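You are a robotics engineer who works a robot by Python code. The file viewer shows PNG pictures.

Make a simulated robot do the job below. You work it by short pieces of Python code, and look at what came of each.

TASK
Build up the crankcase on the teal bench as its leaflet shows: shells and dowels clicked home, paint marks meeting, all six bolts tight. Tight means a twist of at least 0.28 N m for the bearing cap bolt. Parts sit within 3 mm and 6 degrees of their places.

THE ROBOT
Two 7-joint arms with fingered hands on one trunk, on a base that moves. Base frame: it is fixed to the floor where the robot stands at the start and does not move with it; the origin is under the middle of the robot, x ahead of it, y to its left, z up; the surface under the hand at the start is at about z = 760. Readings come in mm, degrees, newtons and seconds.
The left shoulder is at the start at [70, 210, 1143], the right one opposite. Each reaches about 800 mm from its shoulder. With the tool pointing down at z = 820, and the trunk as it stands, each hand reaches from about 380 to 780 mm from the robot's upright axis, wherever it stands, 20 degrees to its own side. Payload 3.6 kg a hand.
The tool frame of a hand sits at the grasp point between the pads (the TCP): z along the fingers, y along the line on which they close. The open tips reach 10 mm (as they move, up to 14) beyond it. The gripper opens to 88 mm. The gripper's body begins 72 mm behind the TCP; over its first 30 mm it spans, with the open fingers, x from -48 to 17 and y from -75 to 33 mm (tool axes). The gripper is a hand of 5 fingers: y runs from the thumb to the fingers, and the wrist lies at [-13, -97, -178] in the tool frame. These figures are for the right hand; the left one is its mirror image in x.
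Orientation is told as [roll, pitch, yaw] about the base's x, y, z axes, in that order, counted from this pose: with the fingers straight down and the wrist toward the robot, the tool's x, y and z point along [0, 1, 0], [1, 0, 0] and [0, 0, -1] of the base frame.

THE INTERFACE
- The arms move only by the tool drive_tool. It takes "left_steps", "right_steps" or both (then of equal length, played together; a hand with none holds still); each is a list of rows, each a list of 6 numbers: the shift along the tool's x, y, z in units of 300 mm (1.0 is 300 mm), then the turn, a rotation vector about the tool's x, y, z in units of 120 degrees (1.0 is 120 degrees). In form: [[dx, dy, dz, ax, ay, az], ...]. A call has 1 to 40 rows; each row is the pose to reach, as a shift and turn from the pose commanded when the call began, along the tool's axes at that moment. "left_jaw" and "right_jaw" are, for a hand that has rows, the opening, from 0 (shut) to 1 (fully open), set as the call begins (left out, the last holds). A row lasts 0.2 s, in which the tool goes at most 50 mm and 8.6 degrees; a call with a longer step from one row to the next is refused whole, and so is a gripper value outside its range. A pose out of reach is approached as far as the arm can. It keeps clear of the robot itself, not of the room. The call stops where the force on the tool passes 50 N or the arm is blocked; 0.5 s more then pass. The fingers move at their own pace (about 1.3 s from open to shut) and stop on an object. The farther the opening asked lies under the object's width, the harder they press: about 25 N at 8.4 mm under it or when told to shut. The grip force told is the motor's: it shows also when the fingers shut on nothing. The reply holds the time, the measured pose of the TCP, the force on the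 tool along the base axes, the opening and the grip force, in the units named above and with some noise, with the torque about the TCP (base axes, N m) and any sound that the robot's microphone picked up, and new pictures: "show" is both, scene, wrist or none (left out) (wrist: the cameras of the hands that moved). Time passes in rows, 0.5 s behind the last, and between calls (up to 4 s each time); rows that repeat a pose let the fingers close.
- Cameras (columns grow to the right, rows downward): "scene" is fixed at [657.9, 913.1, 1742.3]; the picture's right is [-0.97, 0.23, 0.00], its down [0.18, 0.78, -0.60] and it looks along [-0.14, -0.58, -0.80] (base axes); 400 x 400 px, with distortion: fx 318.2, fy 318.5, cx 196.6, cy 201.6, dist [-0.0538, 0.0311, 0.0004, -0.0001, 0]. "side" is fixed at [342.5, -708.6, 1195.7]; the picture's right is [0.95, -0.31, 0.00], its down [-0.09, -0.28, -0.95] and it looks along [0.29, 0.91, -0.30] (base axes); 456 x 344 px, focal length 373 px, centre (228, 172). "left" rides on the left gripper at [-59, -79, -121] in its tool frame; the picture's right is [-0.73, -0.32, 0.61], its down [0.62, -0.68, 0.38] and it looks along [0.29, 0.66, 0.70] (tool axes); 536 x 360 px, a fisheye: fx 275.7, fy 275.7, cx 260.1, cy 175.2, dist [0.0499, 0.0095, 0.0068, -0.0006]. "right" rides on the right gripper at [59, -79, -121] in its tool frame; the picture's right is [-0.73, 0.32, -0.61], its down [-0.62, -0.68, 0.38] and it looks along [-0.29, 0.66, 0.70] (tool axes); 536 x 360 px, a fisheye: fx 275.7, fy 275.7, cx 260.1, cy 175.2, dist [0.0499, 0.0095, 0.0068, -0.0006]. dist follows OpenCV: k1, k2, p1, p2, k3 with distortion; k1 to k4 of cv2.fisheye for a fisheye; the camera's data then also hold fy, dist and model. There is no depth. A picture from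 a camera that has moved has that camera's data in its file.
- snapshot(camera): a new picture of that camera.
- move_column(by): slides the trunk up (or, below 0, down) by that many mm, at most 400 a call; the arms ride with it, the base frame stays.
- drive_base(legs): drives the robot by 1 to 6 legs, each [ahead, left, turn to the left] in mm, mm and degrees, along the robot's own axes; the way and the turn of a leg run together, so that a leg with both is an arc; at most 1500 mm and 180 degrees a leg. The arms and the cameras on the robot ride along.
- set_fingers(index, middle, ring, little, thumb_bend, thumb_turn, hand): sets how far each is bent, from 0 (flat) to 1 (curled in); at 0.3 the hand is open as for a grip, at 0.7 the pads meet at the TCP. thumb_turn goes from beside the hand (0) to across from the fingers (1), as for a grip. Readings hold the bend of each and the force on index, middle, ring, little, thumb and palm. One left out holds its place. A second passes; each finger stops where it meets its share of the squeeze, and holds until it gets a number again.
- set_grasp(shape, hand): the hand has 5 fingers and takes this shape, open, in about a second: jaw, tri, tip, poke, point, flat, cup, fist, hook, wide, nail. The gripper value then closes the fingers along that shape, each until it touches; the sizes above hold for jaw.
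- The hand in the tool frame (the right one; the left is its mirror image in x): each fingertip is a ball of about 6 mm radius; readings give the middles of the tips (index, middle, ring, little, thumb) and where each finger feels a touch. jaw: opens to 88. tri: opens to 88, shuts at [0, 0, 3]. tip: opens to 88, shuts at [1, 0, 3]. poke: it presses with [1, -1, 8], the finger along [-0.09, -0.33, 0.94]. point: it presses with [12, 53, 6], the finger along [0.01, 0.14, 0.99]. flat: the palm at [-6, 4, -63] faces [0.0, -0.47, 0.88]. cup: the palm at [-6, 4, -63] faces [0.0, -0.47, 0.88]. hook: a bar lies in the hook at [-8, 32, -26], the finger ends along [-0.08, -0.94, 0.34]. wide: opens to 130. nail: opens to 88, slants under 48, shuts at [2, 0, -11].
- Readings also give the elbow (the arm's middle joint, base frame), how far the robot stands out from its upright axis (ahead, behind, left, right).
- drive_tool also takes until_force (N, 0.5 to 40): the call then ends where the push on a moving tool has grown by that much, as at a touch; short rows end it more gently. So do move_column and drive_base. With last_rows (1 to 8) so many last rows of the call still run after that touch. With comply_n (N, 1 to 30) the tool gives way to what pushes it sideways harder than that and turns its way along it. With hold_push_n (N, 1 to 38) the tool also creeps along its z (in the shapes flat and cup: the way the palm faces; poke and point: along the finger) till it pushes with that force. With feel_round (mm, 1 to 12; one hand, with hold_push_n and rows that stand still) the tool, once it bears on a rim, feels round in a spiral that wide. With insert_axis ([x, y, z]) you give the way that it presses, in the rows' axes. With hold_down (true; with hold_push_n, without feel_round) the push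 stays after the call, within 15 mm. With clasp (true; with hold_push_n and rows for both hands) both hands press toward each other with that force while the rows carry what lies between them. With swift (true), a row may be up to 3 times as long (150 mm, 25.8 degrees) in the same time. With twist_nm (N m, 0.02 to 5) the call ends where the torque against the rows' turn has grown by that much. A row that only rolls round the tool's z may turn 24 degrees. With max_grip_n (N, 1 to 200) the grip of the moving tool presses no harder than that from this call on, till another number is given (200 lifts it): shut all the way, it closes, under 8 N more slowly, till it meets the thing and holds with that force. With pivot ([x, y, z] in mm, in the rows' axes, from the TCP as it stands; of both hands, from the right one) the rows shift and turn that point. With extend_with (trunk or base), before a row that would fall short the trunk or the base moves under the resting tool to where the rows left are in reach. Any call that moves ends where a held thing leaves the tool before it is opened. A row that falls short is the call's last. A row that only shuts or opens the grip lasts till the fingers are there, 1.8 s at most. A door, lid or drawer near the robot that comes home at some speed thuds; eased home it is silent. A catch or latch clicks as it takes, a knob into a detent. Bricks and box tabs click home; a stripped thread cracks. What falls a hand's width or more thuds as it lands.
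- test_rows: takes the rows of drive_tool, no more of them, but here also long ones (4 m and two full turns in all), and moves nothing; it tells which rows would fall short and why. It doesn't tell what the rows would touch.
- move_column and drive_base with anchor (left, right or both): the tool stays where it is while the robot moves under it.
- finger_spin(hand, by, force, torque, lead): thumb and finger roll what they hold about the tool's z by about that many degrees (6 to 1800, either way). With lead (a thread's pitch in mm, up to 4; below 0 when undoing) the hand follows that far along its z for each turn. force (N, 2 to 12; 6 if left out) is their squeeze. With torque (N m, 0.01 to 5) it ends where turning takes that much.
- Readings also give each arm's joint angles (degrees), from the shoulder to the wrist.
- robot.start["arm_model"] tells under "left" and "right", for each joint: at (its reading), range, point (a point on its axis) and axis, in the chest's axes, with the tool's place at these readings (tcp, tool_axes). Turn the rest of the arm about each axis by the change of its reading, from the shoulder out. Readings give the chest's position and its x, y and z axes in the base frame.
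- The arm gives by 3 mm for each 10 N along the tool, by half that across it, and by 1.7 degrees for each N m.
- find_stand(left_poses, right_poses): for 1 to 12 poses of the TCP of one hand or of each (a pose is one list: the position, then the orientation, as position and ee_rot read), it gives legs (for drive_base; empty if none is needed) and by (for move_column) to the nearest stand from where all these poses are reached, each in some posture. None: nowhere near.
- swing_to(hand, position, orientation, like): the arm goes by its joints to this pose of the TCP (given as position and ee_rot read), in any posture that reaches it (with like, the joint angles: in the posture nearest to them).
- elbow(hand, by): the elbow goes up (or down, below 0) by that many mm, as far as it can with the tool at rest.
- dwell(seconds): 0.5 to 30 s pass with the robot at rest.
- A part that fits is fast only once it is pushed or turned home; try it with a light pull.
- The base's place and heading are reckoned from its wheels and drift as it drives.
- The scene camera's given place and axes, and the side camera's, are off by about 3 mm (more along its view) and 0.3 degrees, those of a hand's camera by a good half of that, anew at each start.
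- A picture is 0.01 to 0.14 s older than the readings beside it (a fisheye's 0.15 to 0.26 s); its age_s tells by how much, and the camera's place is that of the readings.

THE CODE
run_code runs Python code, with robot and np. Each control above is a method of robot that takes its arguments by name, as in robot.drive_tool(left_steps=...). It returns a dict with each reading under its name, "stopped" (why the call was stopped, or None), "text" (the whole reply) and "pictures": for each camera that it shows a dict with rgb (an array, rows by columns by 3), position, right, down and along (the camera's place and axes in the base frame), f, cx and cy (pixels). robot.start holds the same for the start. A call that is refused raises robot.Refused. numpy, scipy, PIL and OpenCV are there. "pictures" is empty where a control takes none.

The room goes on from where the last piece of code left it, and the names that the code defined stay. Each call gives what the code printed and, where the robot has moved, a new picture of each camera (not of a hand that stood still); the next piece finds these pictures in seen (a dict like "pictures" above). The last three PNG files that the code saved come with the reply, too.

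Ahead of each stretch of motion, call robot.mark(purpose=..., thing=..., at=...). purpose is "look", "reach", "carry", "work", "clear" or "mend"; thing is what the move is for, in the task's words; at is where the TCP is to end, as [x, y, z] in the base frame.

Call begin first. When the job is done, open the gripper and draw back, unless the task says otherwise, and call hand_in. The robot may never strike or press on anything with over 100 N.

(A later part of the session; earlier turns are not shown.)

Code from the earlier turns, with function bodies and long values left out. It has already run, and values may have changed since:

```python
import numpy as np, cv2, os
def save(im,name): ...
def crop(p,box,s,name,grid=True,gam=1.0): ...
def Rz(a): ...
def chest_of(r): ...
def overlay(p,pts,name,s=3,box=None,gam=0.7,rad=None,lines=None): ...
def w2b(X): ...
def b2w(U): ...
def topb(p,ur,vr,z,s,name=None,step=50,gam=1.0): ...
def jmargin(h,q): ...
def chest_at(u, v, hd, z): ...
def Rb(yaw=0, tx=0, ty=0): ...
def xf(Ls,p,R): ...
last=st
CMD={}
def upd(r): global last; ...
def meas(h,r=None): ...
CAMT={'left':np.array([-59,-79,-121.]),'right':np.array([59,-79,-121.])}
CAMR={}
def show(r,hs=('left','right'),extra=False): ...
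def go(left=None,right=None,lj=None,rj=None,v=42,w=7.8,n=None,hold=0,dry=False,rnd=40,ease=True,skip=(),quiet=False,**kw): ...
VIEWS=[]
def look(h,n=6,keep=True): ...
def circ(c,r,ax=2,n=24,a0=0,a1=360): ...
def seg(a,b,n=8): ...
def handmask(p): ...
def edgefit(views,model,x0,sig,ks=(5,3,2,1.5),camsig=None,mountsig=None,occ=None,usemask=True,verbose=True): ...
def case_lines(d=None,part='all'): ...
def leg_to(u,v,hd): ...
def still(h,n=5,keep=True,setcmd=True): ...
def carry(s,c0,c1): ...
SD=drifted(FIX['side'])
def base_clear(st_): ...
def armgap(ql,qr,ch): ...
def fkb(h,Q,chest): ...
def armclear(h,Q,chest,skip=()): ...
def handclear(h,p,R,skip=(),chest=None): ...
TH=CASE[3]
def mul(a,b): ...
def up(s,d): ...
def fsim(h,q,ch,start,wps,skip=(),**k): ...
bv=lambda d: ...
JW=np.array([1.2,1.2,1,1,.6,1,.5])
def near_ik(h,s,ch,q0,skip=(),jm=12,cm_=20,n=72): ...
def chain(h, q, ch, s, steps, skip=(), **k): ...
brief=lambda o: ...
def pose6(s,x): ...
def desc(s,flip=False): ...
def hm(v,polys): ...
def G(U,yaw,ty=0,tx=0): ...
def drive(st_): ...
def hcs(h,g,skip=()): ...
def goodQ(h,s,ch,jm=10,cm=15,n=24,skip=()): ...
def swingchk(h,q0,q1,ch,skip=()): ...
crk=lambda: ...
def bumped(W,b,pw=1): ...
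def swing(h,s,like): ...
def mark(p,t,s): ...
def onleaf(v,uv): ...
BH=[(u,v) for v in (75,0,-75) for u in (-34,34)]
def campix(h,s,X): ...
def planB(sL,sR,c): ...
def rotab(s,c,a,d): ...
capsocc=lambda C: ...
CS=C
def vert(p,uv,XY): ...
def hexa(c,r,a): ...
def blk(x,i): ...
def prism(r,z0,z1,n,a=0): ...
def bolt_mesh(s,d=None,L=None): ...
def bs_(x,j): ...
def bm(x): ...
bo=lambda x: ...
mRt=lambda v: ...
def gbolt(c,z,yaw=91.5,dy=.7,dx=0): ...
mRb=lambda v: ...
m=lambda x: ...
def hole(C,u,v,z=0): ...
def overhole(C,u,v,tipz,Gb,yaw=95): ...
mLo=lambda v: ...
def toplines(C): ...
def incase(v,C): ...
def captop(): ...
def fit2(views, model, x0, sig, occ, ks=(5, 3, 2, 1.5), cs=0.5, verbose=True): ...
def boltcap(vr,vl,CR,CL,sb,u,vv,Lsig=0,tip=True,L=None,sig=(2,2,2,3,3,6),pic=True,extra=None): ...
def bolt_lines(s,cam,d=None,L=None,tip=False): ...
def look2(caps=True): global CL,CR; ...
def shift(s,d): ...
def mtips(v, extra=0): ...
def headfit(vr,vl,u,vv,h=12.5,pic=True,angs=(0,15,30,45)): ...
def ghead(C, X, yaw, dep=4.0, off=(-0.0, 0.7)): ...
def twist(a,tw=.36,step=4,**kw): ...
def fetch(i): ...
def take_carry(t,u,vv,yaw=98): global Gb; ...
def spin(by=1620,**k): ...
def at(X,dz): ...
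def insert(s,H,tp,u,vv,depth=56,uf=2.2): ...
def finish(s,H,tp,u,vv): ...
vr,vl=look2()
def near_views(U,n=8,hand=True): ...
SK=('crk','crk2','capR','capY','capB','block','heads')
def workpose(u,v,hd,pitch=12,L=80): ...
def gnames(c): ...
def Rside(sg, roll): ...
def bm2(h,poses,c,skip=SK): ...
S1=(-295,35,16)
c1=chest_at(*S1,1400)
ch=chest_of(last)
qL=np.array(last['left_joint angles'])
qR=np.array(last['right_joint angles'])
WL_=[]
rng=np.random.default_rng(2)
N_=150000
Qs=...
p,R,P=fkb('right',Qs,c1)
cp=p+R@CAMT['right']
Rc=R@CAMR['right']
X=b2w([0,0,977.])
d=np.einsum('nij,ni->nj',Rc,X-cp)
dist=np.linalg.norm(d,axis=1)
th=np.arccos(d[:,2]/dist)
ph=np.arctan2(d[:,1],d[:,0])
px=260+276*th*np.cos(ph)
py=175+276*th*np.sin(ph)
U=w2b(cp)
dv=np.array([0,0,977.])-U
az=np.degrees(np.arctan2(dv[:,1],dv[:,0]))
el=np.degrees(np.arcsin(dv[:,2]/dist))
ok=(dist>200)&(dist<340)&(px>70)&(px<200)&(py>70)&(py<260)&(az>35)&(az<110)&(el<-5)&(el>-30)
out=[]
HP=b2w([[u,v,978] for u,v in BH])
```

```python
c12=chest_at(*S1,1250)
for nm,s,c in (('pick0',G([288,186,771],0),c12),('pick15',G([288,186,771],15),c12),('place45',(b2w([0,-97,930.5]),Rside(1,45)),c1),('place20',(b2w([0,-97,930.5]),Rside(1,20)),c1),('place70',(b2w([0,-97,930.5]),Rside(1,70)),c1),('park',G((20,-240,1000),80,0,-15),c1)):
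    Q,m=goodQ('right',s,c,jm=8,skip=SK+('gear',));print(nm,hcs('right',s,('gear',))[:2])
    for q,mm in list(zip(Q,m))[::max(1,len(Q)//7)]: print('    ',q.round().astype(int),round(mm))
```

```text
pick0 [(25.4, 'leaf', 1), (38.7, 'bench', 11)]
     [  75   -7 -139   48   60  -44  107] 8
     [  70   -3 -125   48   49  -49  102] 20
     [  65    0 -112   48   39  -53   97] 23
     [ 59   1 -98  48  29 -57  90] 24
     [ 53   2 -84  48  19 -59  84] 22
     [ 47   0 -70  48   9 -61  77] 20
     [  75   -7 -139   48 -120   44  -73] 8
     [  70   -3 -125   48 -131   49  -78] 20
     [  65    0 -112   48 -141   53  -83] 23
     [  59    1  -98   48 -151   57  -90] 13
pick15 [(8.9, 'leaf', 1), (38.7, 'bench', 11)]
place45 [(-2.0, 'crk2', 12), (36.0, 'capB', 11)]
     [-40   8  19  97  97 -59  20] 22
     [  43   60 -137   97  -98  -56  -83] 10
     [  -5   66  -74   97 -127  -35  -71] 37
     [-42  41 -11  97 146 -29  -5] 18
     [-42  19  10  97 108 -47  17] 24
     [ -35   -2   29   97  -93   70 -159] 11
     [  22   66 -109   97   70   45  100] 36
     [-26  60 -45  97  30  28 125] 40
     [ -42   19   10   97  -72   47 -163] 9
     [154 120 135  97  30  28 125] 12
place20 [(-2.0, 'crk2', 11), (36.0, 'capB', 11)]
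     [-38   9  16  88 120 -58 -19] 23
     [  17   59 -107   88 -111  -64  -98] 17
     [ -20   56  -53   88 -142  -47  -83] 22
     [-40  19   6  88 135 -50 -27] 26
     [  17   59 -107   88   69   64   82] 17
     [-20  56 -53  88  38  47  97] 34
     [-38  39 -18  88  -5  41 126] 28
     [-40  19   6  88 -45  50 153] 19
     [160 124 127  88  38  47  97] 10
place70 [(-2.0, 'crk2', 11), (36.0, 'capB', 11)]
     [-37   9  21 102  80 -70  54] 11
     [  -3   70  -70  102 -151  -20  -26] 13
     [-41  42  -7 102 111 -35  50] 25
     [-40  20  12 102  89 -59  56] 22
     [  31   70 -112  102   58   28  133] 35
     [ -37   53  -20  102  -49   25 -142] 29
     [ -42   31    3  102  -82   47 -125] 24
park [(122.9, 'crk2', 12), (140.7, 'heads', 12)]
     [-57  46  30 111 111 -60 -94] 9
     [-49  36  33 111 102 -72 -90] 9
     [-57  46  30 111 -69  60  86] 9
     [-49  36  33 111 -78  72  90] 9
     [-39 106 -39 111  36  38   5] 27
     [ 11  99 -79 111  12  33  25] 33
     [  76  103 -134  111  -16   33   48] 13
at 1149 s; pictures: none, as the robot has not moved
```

```python
sPk=G((20,-240,1000),80,0,-15);qPk=near_ik('right',sPk,c1,np.array([11,99,-79,111,12,33,25.]),skip=SK)
sPk0=carry(sPk,c1,ch);desc(sPk0)
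c=CMD['right'];oR=chain('right',qR,ch,c,[up(c,45),('j',sPk0,qPk,.5)],skip=SK,rnd=20);print(brief(oR));print(oR['Q'][::2].round());print([(w2b(w[0]).round().tolist(),hcs('right',w)[0]) for w in oR['W']])
U0=np.r_[w2b(ch[0])[:2],25.]
for a in np.linspace(0,1,6):
    st_=(1-a)*U0+a*np.array(S1);c_=chest_at(*st_,1400)
    sL=carry(CMD['left'],ch,c_);sR=carry(sPk0,ch,c_)
    print(st_.round(),round(base_clear(st_)),w2b(sL[0]).round(),hcs('left',sL)[0],armclear('left',qL[None],c_).round(),w2b(sR[0]).round(),hcs('right',sR)[0],armclear('right',qPk[None],c_).round())
print(leg_to(*S1))
```

```text
[ -44.6 -459.3  997.3] yaw,pitch,roll [ 1.790e+02 -1.000e-01  1.651e+02]
{'q': [-48, 110, -33, 111, 44, 41, -1], 'jm': 18.0, 'c': 178.0, 'hc': 92.0, 'err': 0.6, 'n': 13.0}
[[ 36.  30. -57.  96.  61. -59. -25.]
 [ 28.  41. -53. 109.  50. -54. -13.]
 [ 14.  54. -48. 117.  38. -40.  -6.]
 [ -2.  68. -41. 120.  32. -21.  -1.]
 [-26.  83. -29. 119.  30.   2.   4.]
 [-46. 103. -28. 114.  47.  30.  -6.]
 [-48. 110. -33. 111.  44.  41.  -1.]]
[([35.0, -72.0, 1026.0], (68.0, 'heads', 12)), ([46.0, -118.0, 1007.0], (49.9, 'heads', 12)), ([51.0, -167.0, 993.0], (62.6, 'heads', 12)), ([50.0, -217.0, 984.0], (87.4, 'crk2', 12)), ([43.0, -268.0, 979.0], (125.5, 'crk2', 12)), ([30.0, -317.0, 977.0], (163.4, 'block', 11)), ([10.0, -365.0, 980.0], (149.8, 'block', 11)), ([-15.0, -413.0, 986.0], (153.8, 'block', 11)), ([-45.0, -459.0, 997.0], (164.7, 'block', 11))]
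[-398. -235.   25.] 67 [-107.  124.  992.] (91.5, 'heads', 12) [206.] [ -44. -458. 1003.] (169.9, 'block', 11) [266.]
[-377. -181.   23.] 89 [-75. 169. 992.] (112.5, 'case', 11) [213.] [ -30. -415. 1003.] (169.9, 'block', 11) [255.]
[-357. -127.   21.] 112 [-44. 213. 992.] (132.9, 'crk2', 11) [197.] [ -17. -372. 1003.] (170.7, 'block', 11) [250.]
[-336.  -73.   20.] 135 [-13. 257. 992.] (140.7, 'post2', 7) [150.] [  -5. -329. 1003.] (179.8, 'block', 11) [250.]
[-316.  -19.   18.] 158 [ 18. 301. 992.] (105.8, 'table', 0) [106.] [   8. -285. 1003.] (158.2, 'crk2', 12) [250.]
[-295.   35.   16.] 118 [ 48. 344. 992.] (65.9, 'table', 0) [66.] [  20. -241. 1003.] (122.9, 'crk2', 12) [253.]
[193.11171764217679, 221.25601485241404, -9.110850363288076]
at 1149 s; pictures: none, as the robot has not moved
```

```python
W=oR['W'][:1]+bumped(oR['W'][1:],(0,0,35))
mark('clear','bearing cap bolt',sPk0)
r=go(right=W,rnd=20)
mark('reach','spanner',b2w([0,186,766]))
if not r['stopped']:
    r=drive(S1)
ch=chest_of(last);print(w2b(ch[0]),last['robot x, y, heading'][2]-TH)
vr=still('right',8);vl=still('left',8);show(last)
hm(vr,[[(246,205),(262,178),(290,148),(330,115),(536,110),(536,360),(330,290),(270,294),(228,278),(221,268),(222,254),(230,240),(268,240),(278,226),(270,214),(258,219),(248,215)]])
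overlay(vr,None,'a.png',5,(150,0,350,180),gam=.5,lines=xf(case_lines(None,'flange'),*CS)+toplines(CS))
```

```text
t 1153.8 stopped: None
right pos [ 517.6 -163.8  999. ] bench [ -43.5 -459.9  999. ] rot [0.0, -14.7, 101.5] F [-0.2, 0.5, 0.0] T [0.02, -0.01, 0.02] w 20.7 gf 0.0 ff [0.0, 0.0, 0.1, 0.0, 0.1, 0.0] 
   q [-56.3, 45.2, 30.6, 111.6, 110.2, -61.4, -93.2] clear 166.0 block
   right joints allow a turn about the tool's z of : [130.0, -160.0]
None [164.2, 265.7, 28.3] 1156.3
[-293.01021878   37.95113417 1394.8       ] 15.910850363288077
t 1156.8 stopped: None
left pos [435.7 642.6 986.1] bench [ 49.5 345.3 986.1] rot [-68.7, -11.3, 32.1] F [-0.6, 0.5, 0.3] T [0.0, 0.03, -0.02] w 116.7 gf 0.0 ff [0.0, 0.0, 0.0, 0.0, 0.0, 0.0] 
   q [36.7, 62.5, -97.4, 89.2, 56.1, 42.3, 66.8] clear 60.0 table
right pos [534.1  64.9 999.4] bench [  21.7 -240.   999.4] rot [0.1, -14.7, 92.4] F [0.2, 1.5, -0.5] T [-0.01, 0.02, 0.02] w 20.7 gf 0.0 ff [0.1, 0.0, 0.1, 0.0, 0.1, 0.1] 
   q [-56.3, 45.2, 30.5, 111.7, 110.2, -61.4, -93.2] clear 119.0 crk2
   left_mean force : [0.36, 0.02, 0.11]
   right_mean force : [0.17, -0.58, -0.32]
   _dw : True
at 1157 s; pictures: scene, right, left, side, a.png
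```

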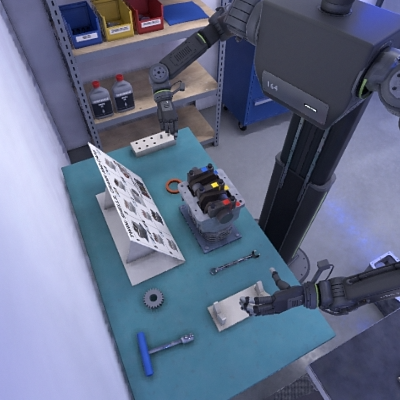

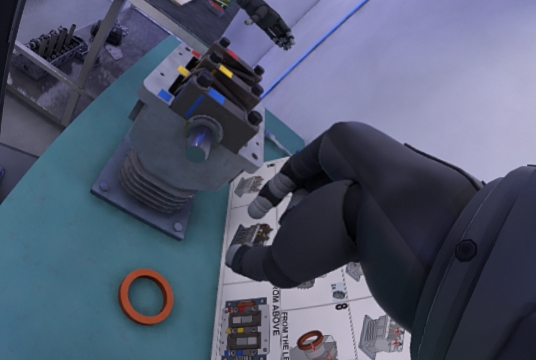

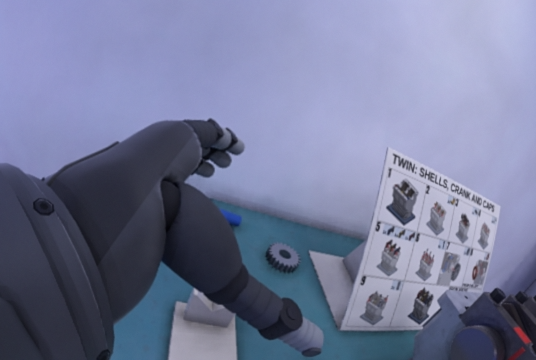

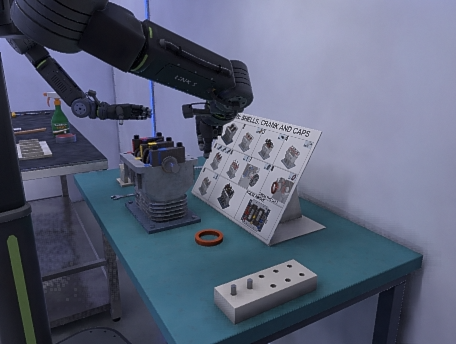

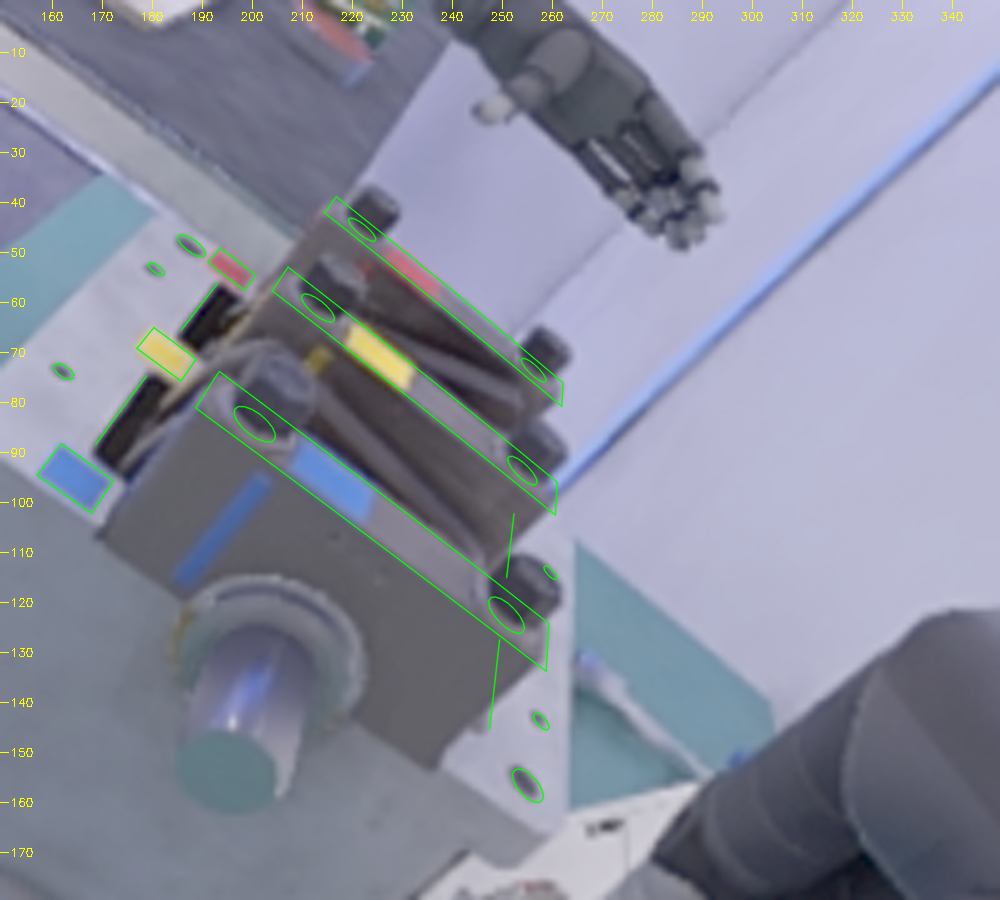

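```python
qL=np.array(last['left_joint angles'])
gS=G([-1,186,766],-93);hS=up(gS,110);qh=near_ik('left',hS,ch,np.array([35,25,-80,80,85,-50,-85.]),skip=SK);print(qh.round())
swingchk('left',qL,qh,ch)
o=fsim('left',qh,ch,hS,[gS]);print(brief(o),hcs('left',gS),hcs('left',up(gS,60)))
```

```text
[ 33.  37. -78.  93.  79. -50. -68.]
[ 49. 345. 986.] (61.5, 'table', 0) 62 [60.] 165
[ 58. 332. 963.] (73.4, 'table', 0) 73 [72.] 145
[ 63. 320. 941.] (86.6, 'table', 0) 87 [85.] 123
[ 65. 307. 922.] (100.4, 'post1', 13) 100 [99.] 105
[ 64. 294. 905.] (89.1, 'post1', 13) 89 [112.] 92
[ 60. 281. 890.] (80.0, 'post1', 13) 80 [125.] 84
[ 54. 268. 879.] (73.3, 'post1', 13) 73 [136.] 82
[ 47. 255. 872.] (69.7, 'post2', 11) 70 [146.] 76
[ 38. 242. 867.] (68.2, 'post2', 11) 68 [152.] 75
[ 28. 229. 866.] (71.0, 'post2', 11) 71 [157.] 78
[ 19. 215. 867.] (72.1, 'crk2', 12) 72 [162.] 86
[  9. 202. 872.] (55.8, 'crk2', 12) 56 [163.] 97
[ -1. 188. 878.] (40.5, 'crk2', 13) 40 [153.] 84
{'q': [27, 23, -77, 63, 88, -44, -93], 'jm': 32.0, 'c': 68.0, 'hc': 34.0, 'err': 0.4, 'n': 5.0} [(33.7, 'bench', 11), (41.8, 'post2', 2), (60.5, 'case2', 13)] [(45.8, 'crk2', 9), (60.5, 'case2', 13), (69.6, 'case', 9)]
at 1157 s; pictures: none, as the robot has not moved
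```

```python
mark('reach','spanner',gS)
upd(robot.set_grasp(shape='jaw',hand='left'))
hS=(hS[0]+bv([0,15,0]),hS[1]);swing('left',hS,qh)
r=go(left=[up(gS,40)],lj=.33)
v=still('left',12);vS=v
a=crop(v,(200,60,536,360),4,None,gam=.7);save(a,'a.png');topb(v,(-110,110),(140,240),765,5,'b.png',step=10,gam=.7)
```

```text
t 1161.0 stopped: None
left pos [417.1 491.7 879.2] bench [ -1.  201.9 879.2] rot [-0.1, 0.2, -80.6] F [-0.1, 0.4, -0.5] T [0.0, -0.04, 0.0] w 87.3 gf 0.1 ff [0.1, 0.0, 0.1, 0.1, 0.0, 0.0] 
   q [32.0, 38.4, -76.4, 92.7, 80.4, -50.6, -70.7] clear 52.0 crk2
t 1162.4 stopped: None
left pos [420.8 475.6 808.8] bench [ -0.9 185.4 808.8] rot [0.0, -0.1, -80.7] F [-0.4, 0.1, 0.7] T [-0.02, -0.01, -0.02] w 28.2 gf 0.0 ff [0.1, 0.0, 0.1, 0.1, 0.0, 0.0] 
   q [27.8, 29.3, -76.5, 75.8, 83.0, -46.1, -82.2] clear 51.0 crk2
   left joints allow a turn about the tool's z of : [160.0, -110.0]
at 1163 s; pictures: scene, left, side, a.png, b.png
```

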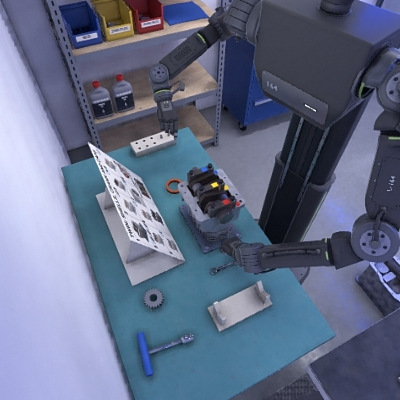

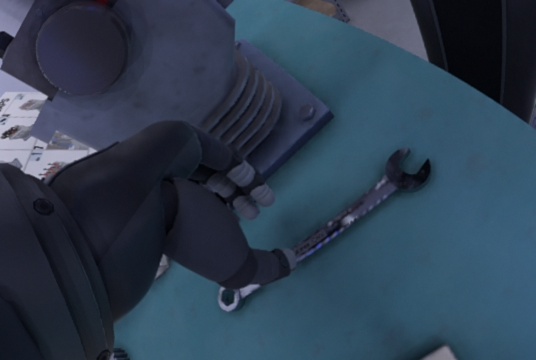

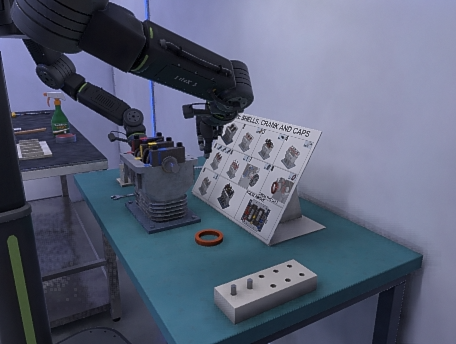

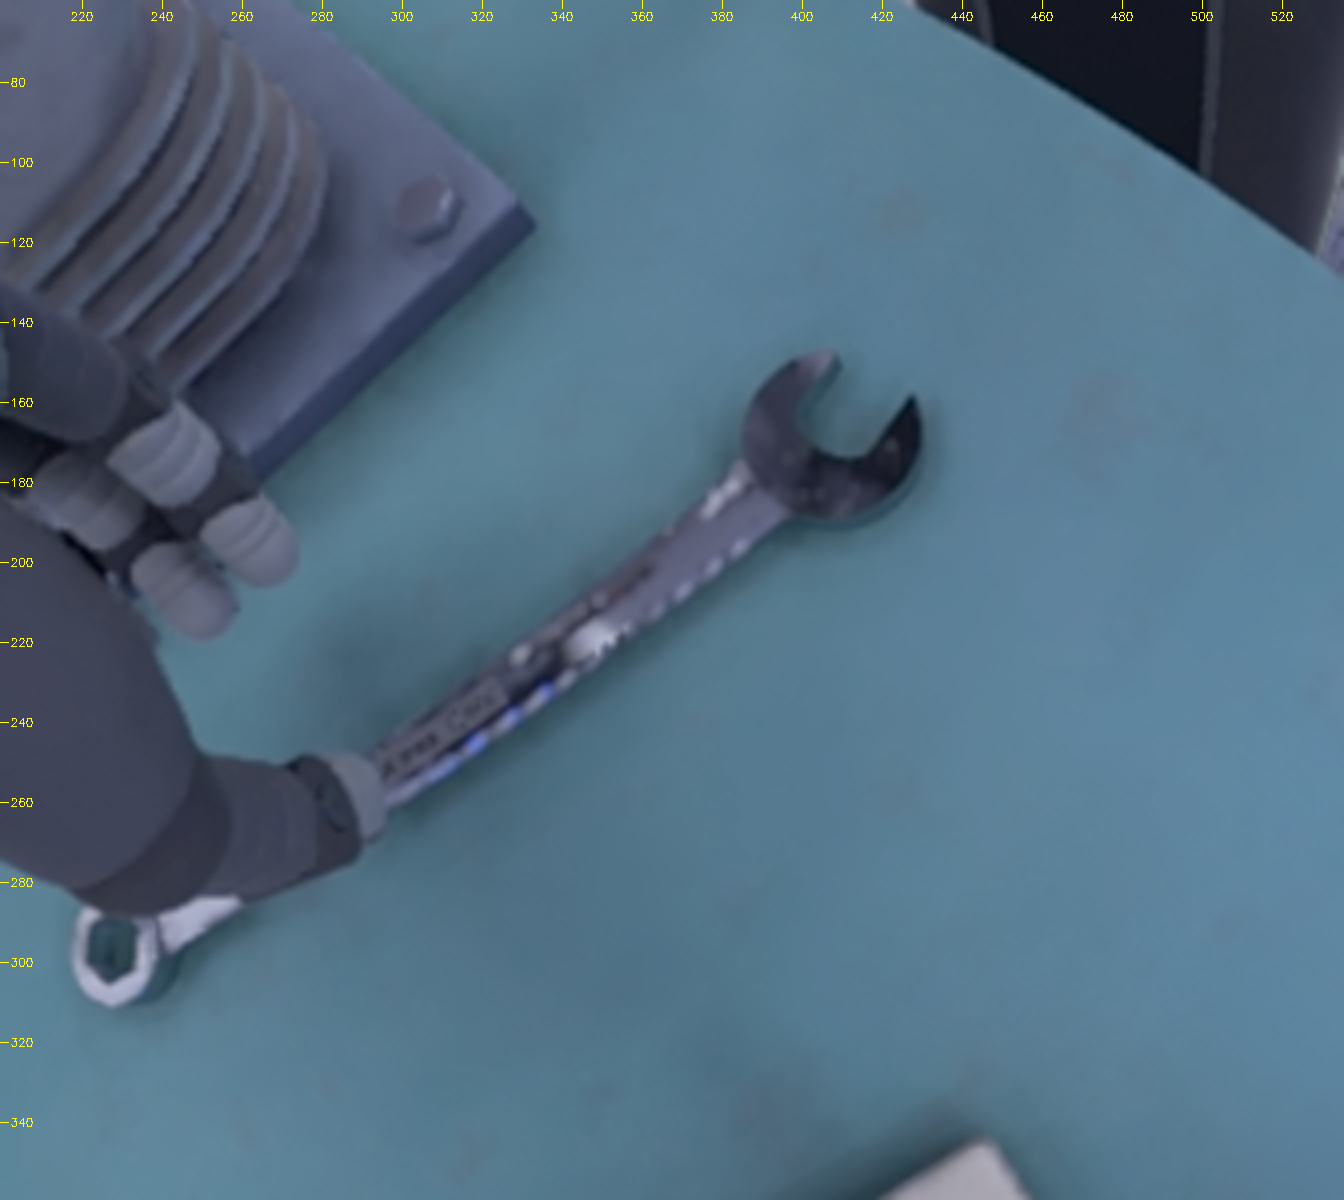

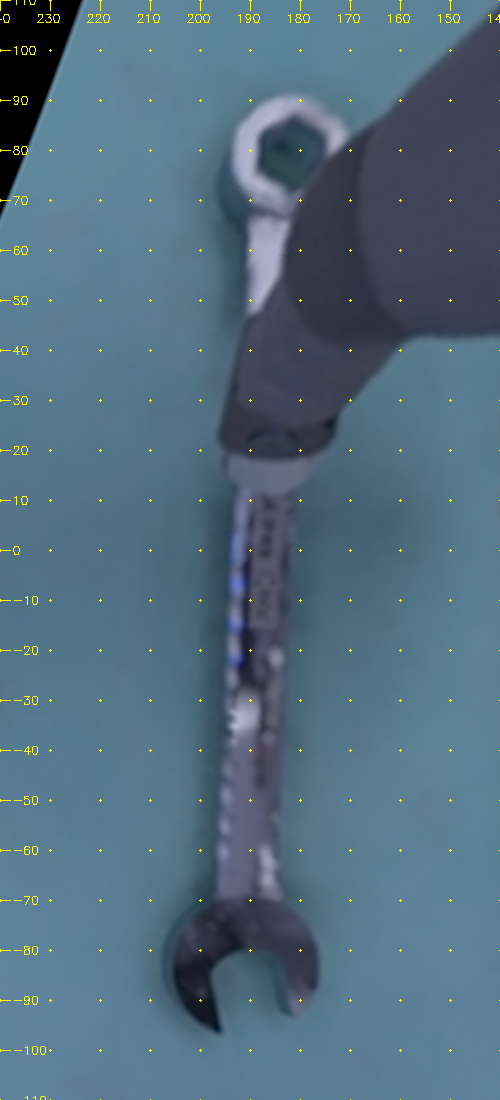

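```python
v=still('left',24);vS=v
a=topb(v,(-104,-58),(168,214),766.5,18,None,step=5,gam=.6)
b=crop(v,(378,140,438,198),14,None,gam=.6);b=np.pad(b,((0,a.shape[0]-b.shape[0]),(0,0),(0,0)))
save(np.hstack([a,b]),'a.png')
save(np.hstack([topb(VIEWS[i],(58,104),(160,206),772,12,None,step=5,gam=.7) for i in (163,101)]+[topb(v,(58,104),(160,206),772,12,None,step=5,gam=.7)]),'b.png')
print([w2b(VIEWS[i]['position']).round() for i in (163,101,70,51)],w2b(v['position']).round())
```

```text
[array([ 83., 244., 896.]), array([120.,  78., 879.]), array([214., 361., 822.]), array([-121.,  274.,  980.])] [-56. 268. 930.]
at 1163 s; pictures: a.png, b.png
```

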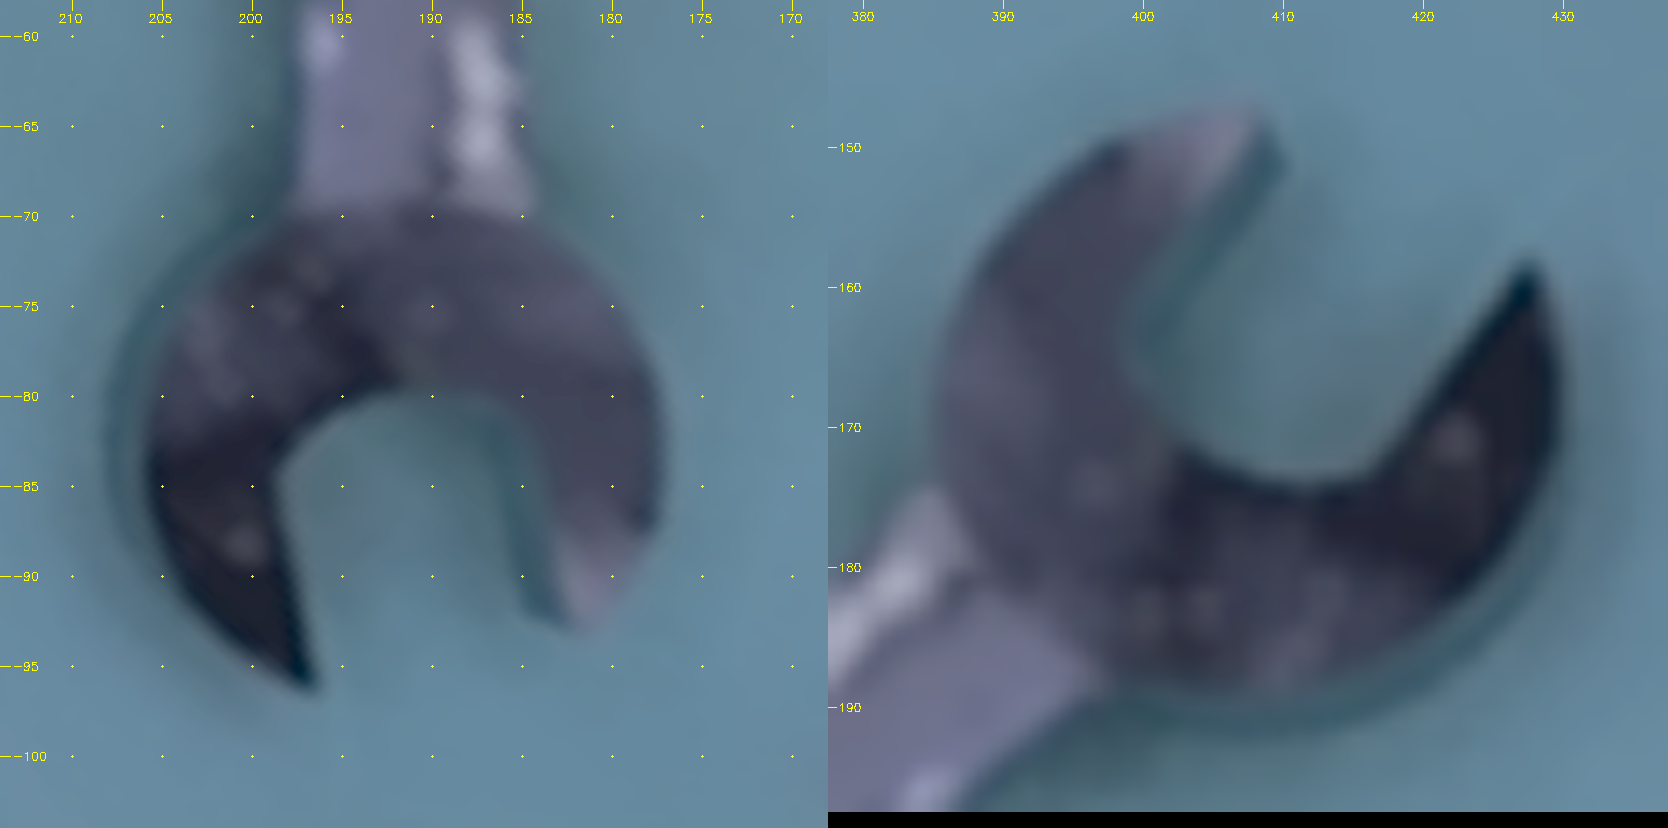

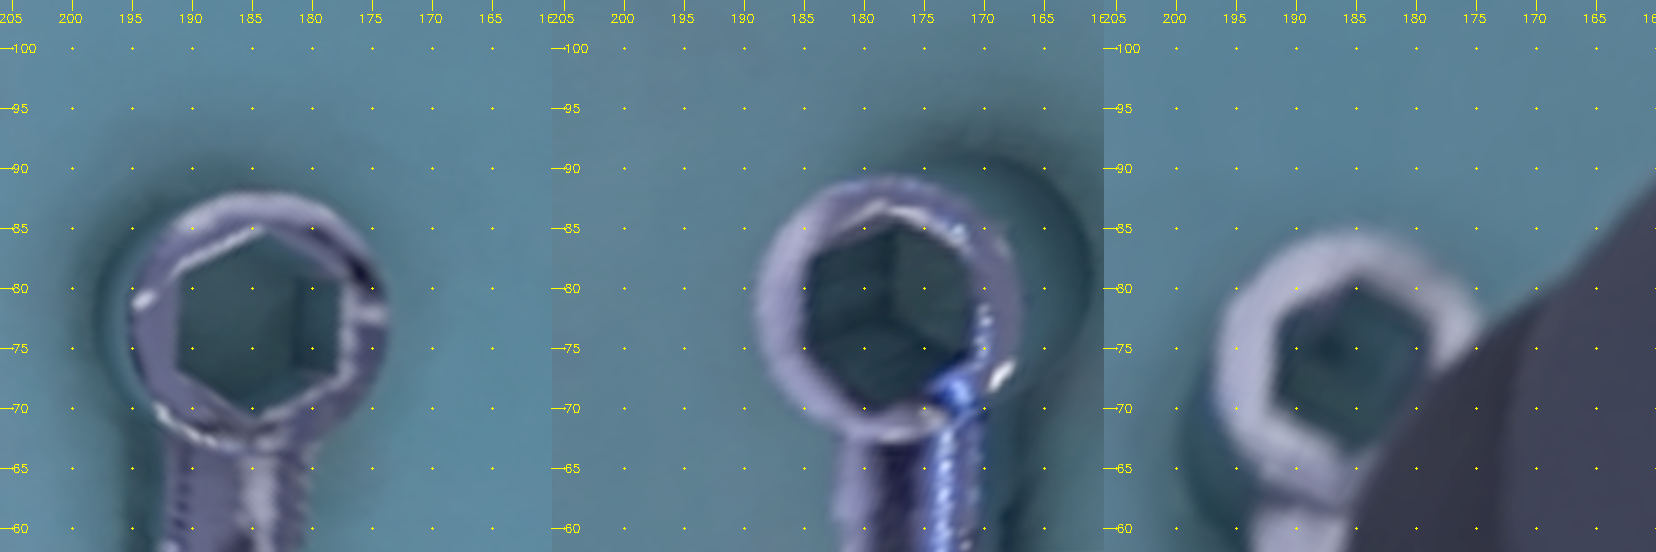

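```python
SPN0=(b2w([-83.6,191.3,766.6]),Rz(TH-2.45))   # open head's centre on its top face, x along the shank toward the ring
def span_lines(d=None,ring=True):
    Rh,w,al,th,T,ws=SD if d is None else d;M=Rz(al);a0=np.degrees(np.arcsin(w/Rh));Ls=[]
    for z in (0,-T):
        Ls+=xf([circ([0,0,z],Rh,2,16,-180+a0+3,-30-al),circ([0,0,z],Rh,2,16,30-al,180-a0-3)]+[seg([-.5,s*w,z],[-np.sqrt(Rh**2-w**2)+1,s*w,z],8) for s in (-1,1)],np.zeros(3),M)
    Ls+=xf([np.array([[th-3.4*(y/w)**2,y,0] for y in np.linspace(-w+1,w-1,8)])],np.zeros(3),M)
    Ls+=[seg([17,s*ws,-1.2],[58,s*ws,-1.2],14) for s in (-1,1)]
    return Ls
SD=np.array([14.6,7.45,13.5,4.,5.2,6.3])
def span_mesh(d=None):
    Rh,w,al,th,T,ws=SD if d is None else d;Q=[];a0=np.arcsin(w/Rh)
    for s in (-1,1):
        t=np.linspace(0,np.pi-a0,9);O=np.c_[(Rh-.3)*np.cos(t),s*(Rh-.3)*np.sin(t)]
        I=np.array([[max(min(o[0],th),-Rh),0] for o in O]);I=np.array([[th+.3,0],[th,s*3],[th-1.5,s*5.5],[th-3,s*(w+.2)],[0,s*(w+.3)],[-3,s*(w+.3)],[-6,s*(w+.3)],[-9,s*(w+.3)],[O[-1,0],s*(w+.3)]])
        for i in range(8):
            Q.append([[*O[i],-.2],[*O[i+1],-.2],[*I[i+1],-.2],[*I[i],-.2]]);Q.append([[*O[i],-.2],[*O[i+1],-.2],[*O[i+1],-T+.2],[*O[i],-T+.2]])
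    return np.array(Q)@Rz(al).T
v['mask']=handmask(v)
x,_,_=edgefit([v],lambda x:xf(span_lines(x[6:]),*pose6(SPN0,x[:6])),np.r_[np.zeros(6),SD],[1,1,0,0,0,1,.4,.4,2,1,1,.5],ks=(3,2,1.5),occ=lambda x:span_mesh(x[6:])@pose6(SPN0,x[:6])[1].T+pose6(SPN0,x[:6])[0])
SPN0=pose6(SPN0,x[:6]);SD=x[6:];desc(SPN0)
overlay(v,None,'a.png',8,(330,135,440,235),gam=.6,lines=xf(span_lines(),*SPN0))
GS=(np.array([77.5,1.3,0]),Rz(-TH)@Rb(-90));gS=mul(SPN0,GS);gS=(np.r_[gS[0][:2],769.0],gS[1]);desc(gS)
r=go(left=[up(gS,8)],v=16);r=go(left=[up(gS,-2.5)],v=2.2,ease=False,until_force=2.5);show(r,['left'],True)
```

```text
fit [ 0.47  0.3   0.    0.    0.   -0.15 14.58  7.25 13.85  3.5   5.93  6.  ] sd [0.18 0.11 0.   0.   0.   0.28 0.09 0.13 1.14 0.32 0.44 0.15] [(104, 0.14)]
[-83.1 191.6 766.6] yaw,pitch,roll [-2.6  0.   0. ]
[ -5.6 189.4 769. ] yaw,pitch,roll [ -2.6   0.  180. ]
t 1164.2 stopped: None
left pos [416.3 477.4 776.1] bench [ -4.9 188.1 776.1] rot [0.0, -0.2, -80.3] F [-0.2, -0.2, -0.2] T [0.0, 0.04, -0.01] w 29.1 gf 0.1 ff [0.1, 0.0, 0.0, 0.0, 0.0, 0.1] 
   q [25.6, 25.6, -75.1, 66.5, 86.3, -44.8, -90.4] clear 42.0 bench
   left joints allow a turn about the tool's z of : [140.0, -100.0]
t 1165.8 stopped: stopped in row 5 (left hand): the force on the tool changed by as much as was asked; the commanded pose now lies on the row's line, as far along as the tool got
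left pos [416.5 478.2 769.9] bench [ -4.5 188.9 769.9] rot [0.0, -0.1, -80.3] F [0.6, 0.6, 1.6] T [0.01, -0.02, -0.01] w 29.7 gf 0.1 ff [0.2, 0.0, 0.0, 0.1, 1.5, 0.0] 
   q [25.3, 24.4, -74.7, 64.2, 86.8, -44.6, -92.0] clear 36.0 bench
   left_touch : [None, None, None, None, [-2.9, -24.7, 9.3]]
   left joints allow a turn about the tool's z of : [130.0, -100.0]
   stopped in row 5 (left hand) : the force on the tool changed by as much as was asked; the commanded pose now lies on the row's line, as far along as the tool got
t 1165.8 stopped: stopped in row 5 (left hand): the force on the tool changed by as much as was asked; the commanded pose now lies on the row's line, as far along as the tool got
left pos [416.5 478.2 769.9] bench [ -4.5 188.9 769.9] rot [0.0, -0.1, -80.3] F [0.6, 0.6, 1.6] T [0.01, -0.02, -0.01] w 29.7 gf 0.1 ff [0.2, 0.0, 0.0, 0.1, 1.5, 0.0] 
   q [25.3, 24.4, -74.7, 64.2, 86.8, -44.6, -92.0] clear 36.0 bench
   tips [[-5.8, 20.2, 2.9], [9.5, 20.1, 2.6], [23.1, 20.7, 0.1], [37.0, 23.4, -9.9], [0.4, -22.2, 2.6]] bend [0.57, 0.57, 0.57, 0.56, 0.56, 1.0]
   left_touch : [None, None, None, None, [-2.9, -24.7, 9.3]]
   left joints allow a turn about the tool's z of : [130.0, -100.0]
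   stopped in row 5 (left hand) : the force on the tool changed by as much as was asked; the commanded pose now lies on the row's line, as far along as the tool got
at 1166 s; pictures: scene, left, side, a.png
```

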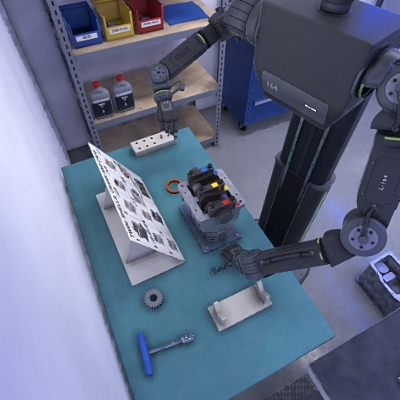

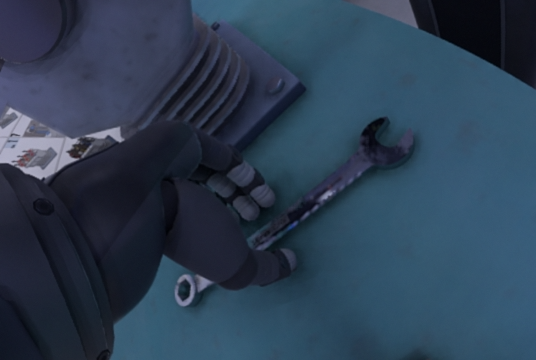

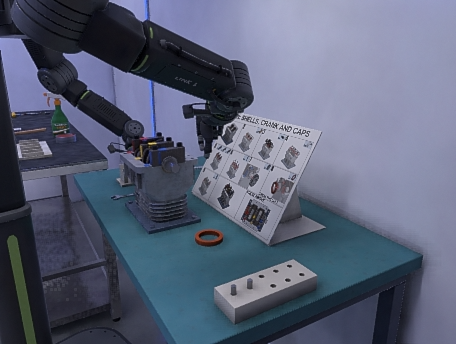

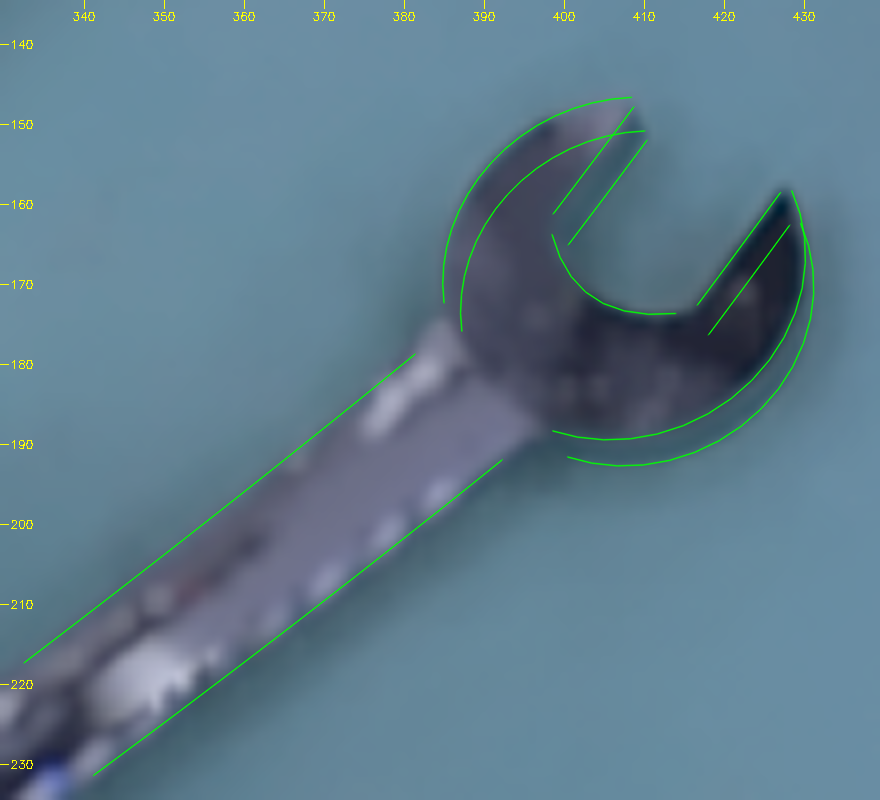

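```python
import inspect
p=look('left',3,True)
from PIL import Image
Image.fromarray(np.clip(p['rgb'],0,255).astype(np.uint8)).resize((1072,720),Image.LANCZOS).save('a.png')
s=robot.snapshot(camera='scene')['pictures']['scene'];Image.fromarray(s['rgb']).resize((1000,1000),Image.LANCZOS).save('b.png')
s=robot.snapshot(camera='side')['pictures']['side'];Image.fromarray(s['rgb']).resize((1140,860),Image.LANCZOS).save('c.png')
```

```text
at 1166 s; pictures: a.png, b.png, c.png
```

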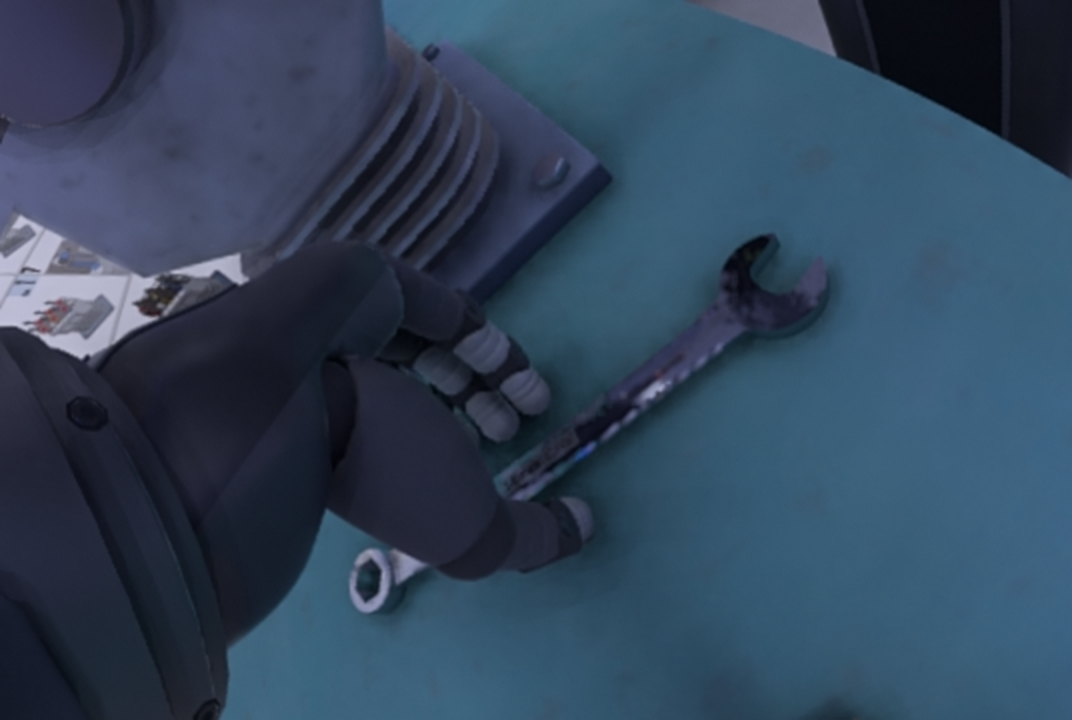

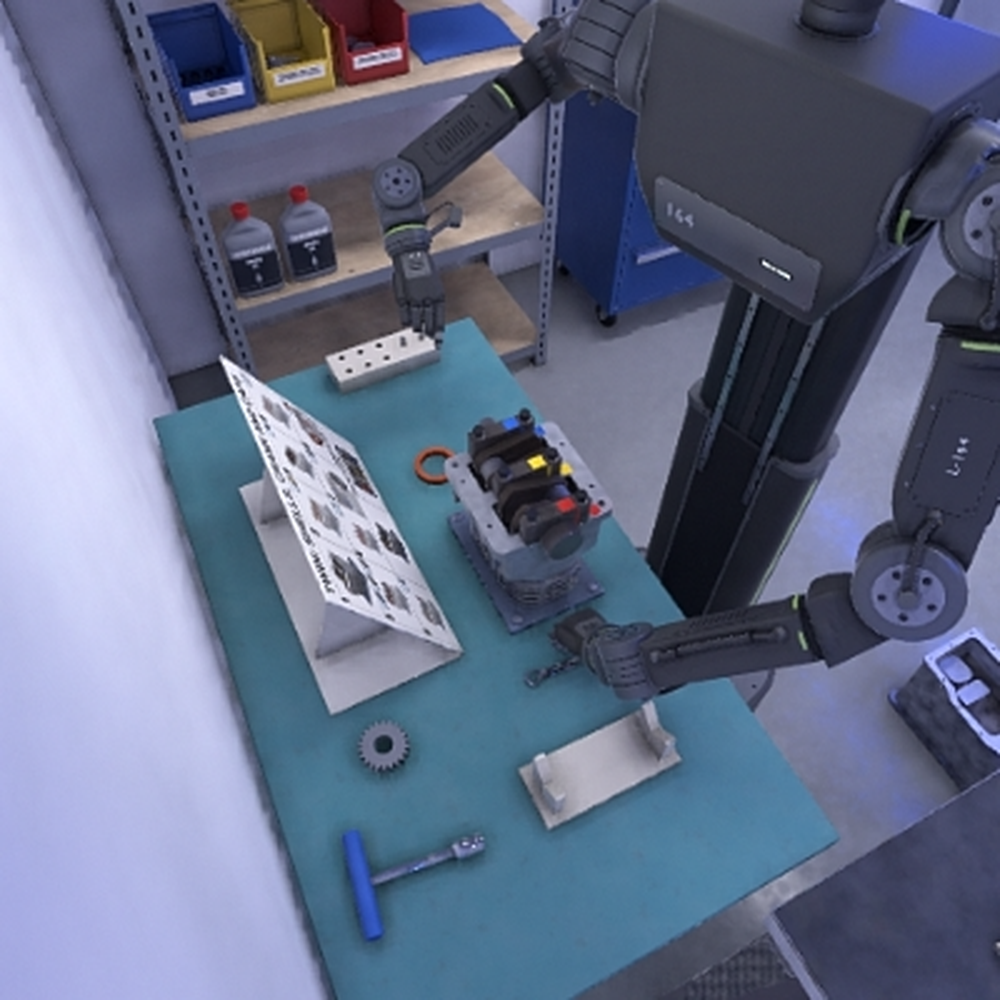

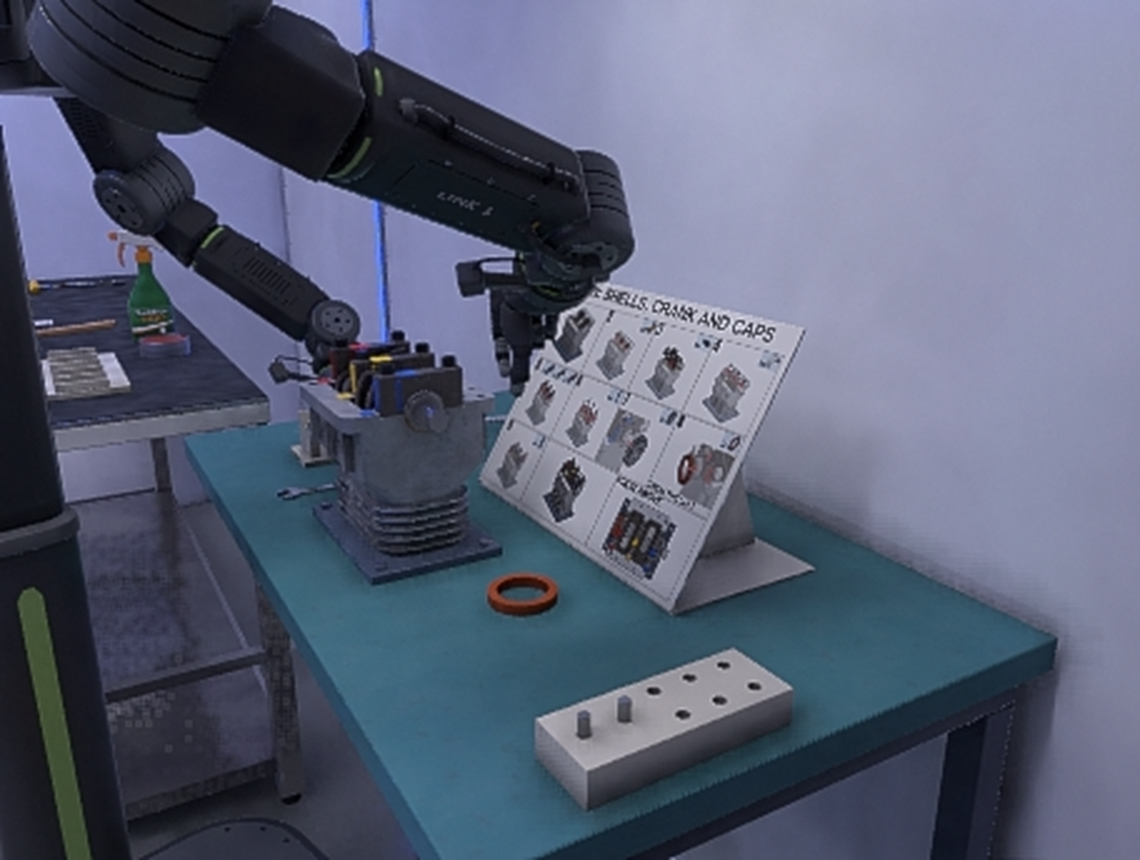

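```python
show(last,['left'],True)
T=np.array(last['left_fingertips'])@meas('left')[1].T+meas('left')[0]
print(((T-SPN0[0])@SPN0[1]).round(1))
print(CMD['left'][0],gS[0])
```

```text
t 1165.8 stopped: stopped in row 5 (left hand): the force on the tool changed by as much as was asked; the commanded pose now lies on the row's line, as far along as the tool got
left pos [416.5 478.2 769.9] bench [ -4.5 188.9 769.9] rot [0.0, -0.1, -80.3] F [0.6, 0.6, 1.6] T [0.01, -0.02, -0.01] w 29.7 gf 0.1 ff [0.2, 0.0, 0.0, 0.1, 1.5, 0.0] 
   q [25.3, 24.4, -74.7, 64.2, 86.8, -44.6, -92.0] clear 36.0 bench
   tips [[-5.8, 20.2, 2.9], [9.5, 20.1, 2.6], [23.1, 20.7, 0.1], [37.0, 23.4, -9.9], [0.4, -22.2, 2.6]] bend [0.57, 0.57, 0.57, 0.56, 0.56, 1.0]
   left_touch : [None, None, None, None, [-2.9, -24.7, 9.3]]
   left joints allow a turn about the tool's z of : [130.0, -100.0]
   stopped in row 5 (left hand) : the force on the tool changed by as much as was asked; the commanded pose now lies on the row's line, as far along as the tool got
[[ 72.8 -19.3   0.4]
 [ 88.1 -19.3   0.7]
 [101.7 -19.9   3.2]
 [115.6 -22.6  13.2]
 [ 79.1  23.1   0.7]]
[416.5 478.2 769.9] [415.29938098 478.43807263 769.        ]
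at 1166 s; pictures: none, as the robot has not moved
```

```python
mark('reach','spanner',CMD['left'])
r=upd(robot.drive_tool(left_steps=[[0]*6]*2,left_jaw=0.0,max_grip_n=16,hold_push_n=4));show(r,['left'],True)
CMD['left']=meas('left')
T=np.array(last['left_fingertips'])@meas('left')[1].T+meas('left')[0]
print(((T-SPN0[0])@SPN0[1]).round(1))
```

```text
t 1167.3 stopped: None
left pos [416.2 477.3 771.8] bench [ -5.  188.1 771.8] rot [0.0, -0.1, -80.3] F [-2.0, 1.4, 9.6] T [0.11, -0.06, -0.09] w 3.9 gf 13.8 ff [4.2, 1.9, 4.5, 0.0, 11.9, 0.0] 
   q [25.4, 24.6, -74.7, 64.5, 86.7, -44.7, -91.9] clear 37.0 bench
   tips [[-5.9, 6.1, 2.7], [8.5, 5.4, 2.9], [23.1, 3.7, 0.4], [35.3, 4.5, -9.7], [-0.1, -12.7, 3.7]] bend [0.7, 0.7, 0.7, 0.71, 0.67, 1.0]
   left_mean force : [-0.57, 1.39, 6.5]
   left_touch : [[-4.5, 2.7, 5.4], [9.2, 2.5, 5.1], [22.6, 1.6, 5.1], None, [0.6, -9.4, 4.8]]
   right_mean force : [-0.28, -0.19, -0.01]
   left joints allow a turn about the tool's z of : [130.0, -100.0]
[[ 72.3  -6.1   2.5]
 [ 86.7  -5.4   2.3]
 [101.3  -3.7   4.8]
 [113.5  -4.5  14.9]
 [ 78.1  12.7   1.5]]
at 1167 s; pictures: scene, left, side
```

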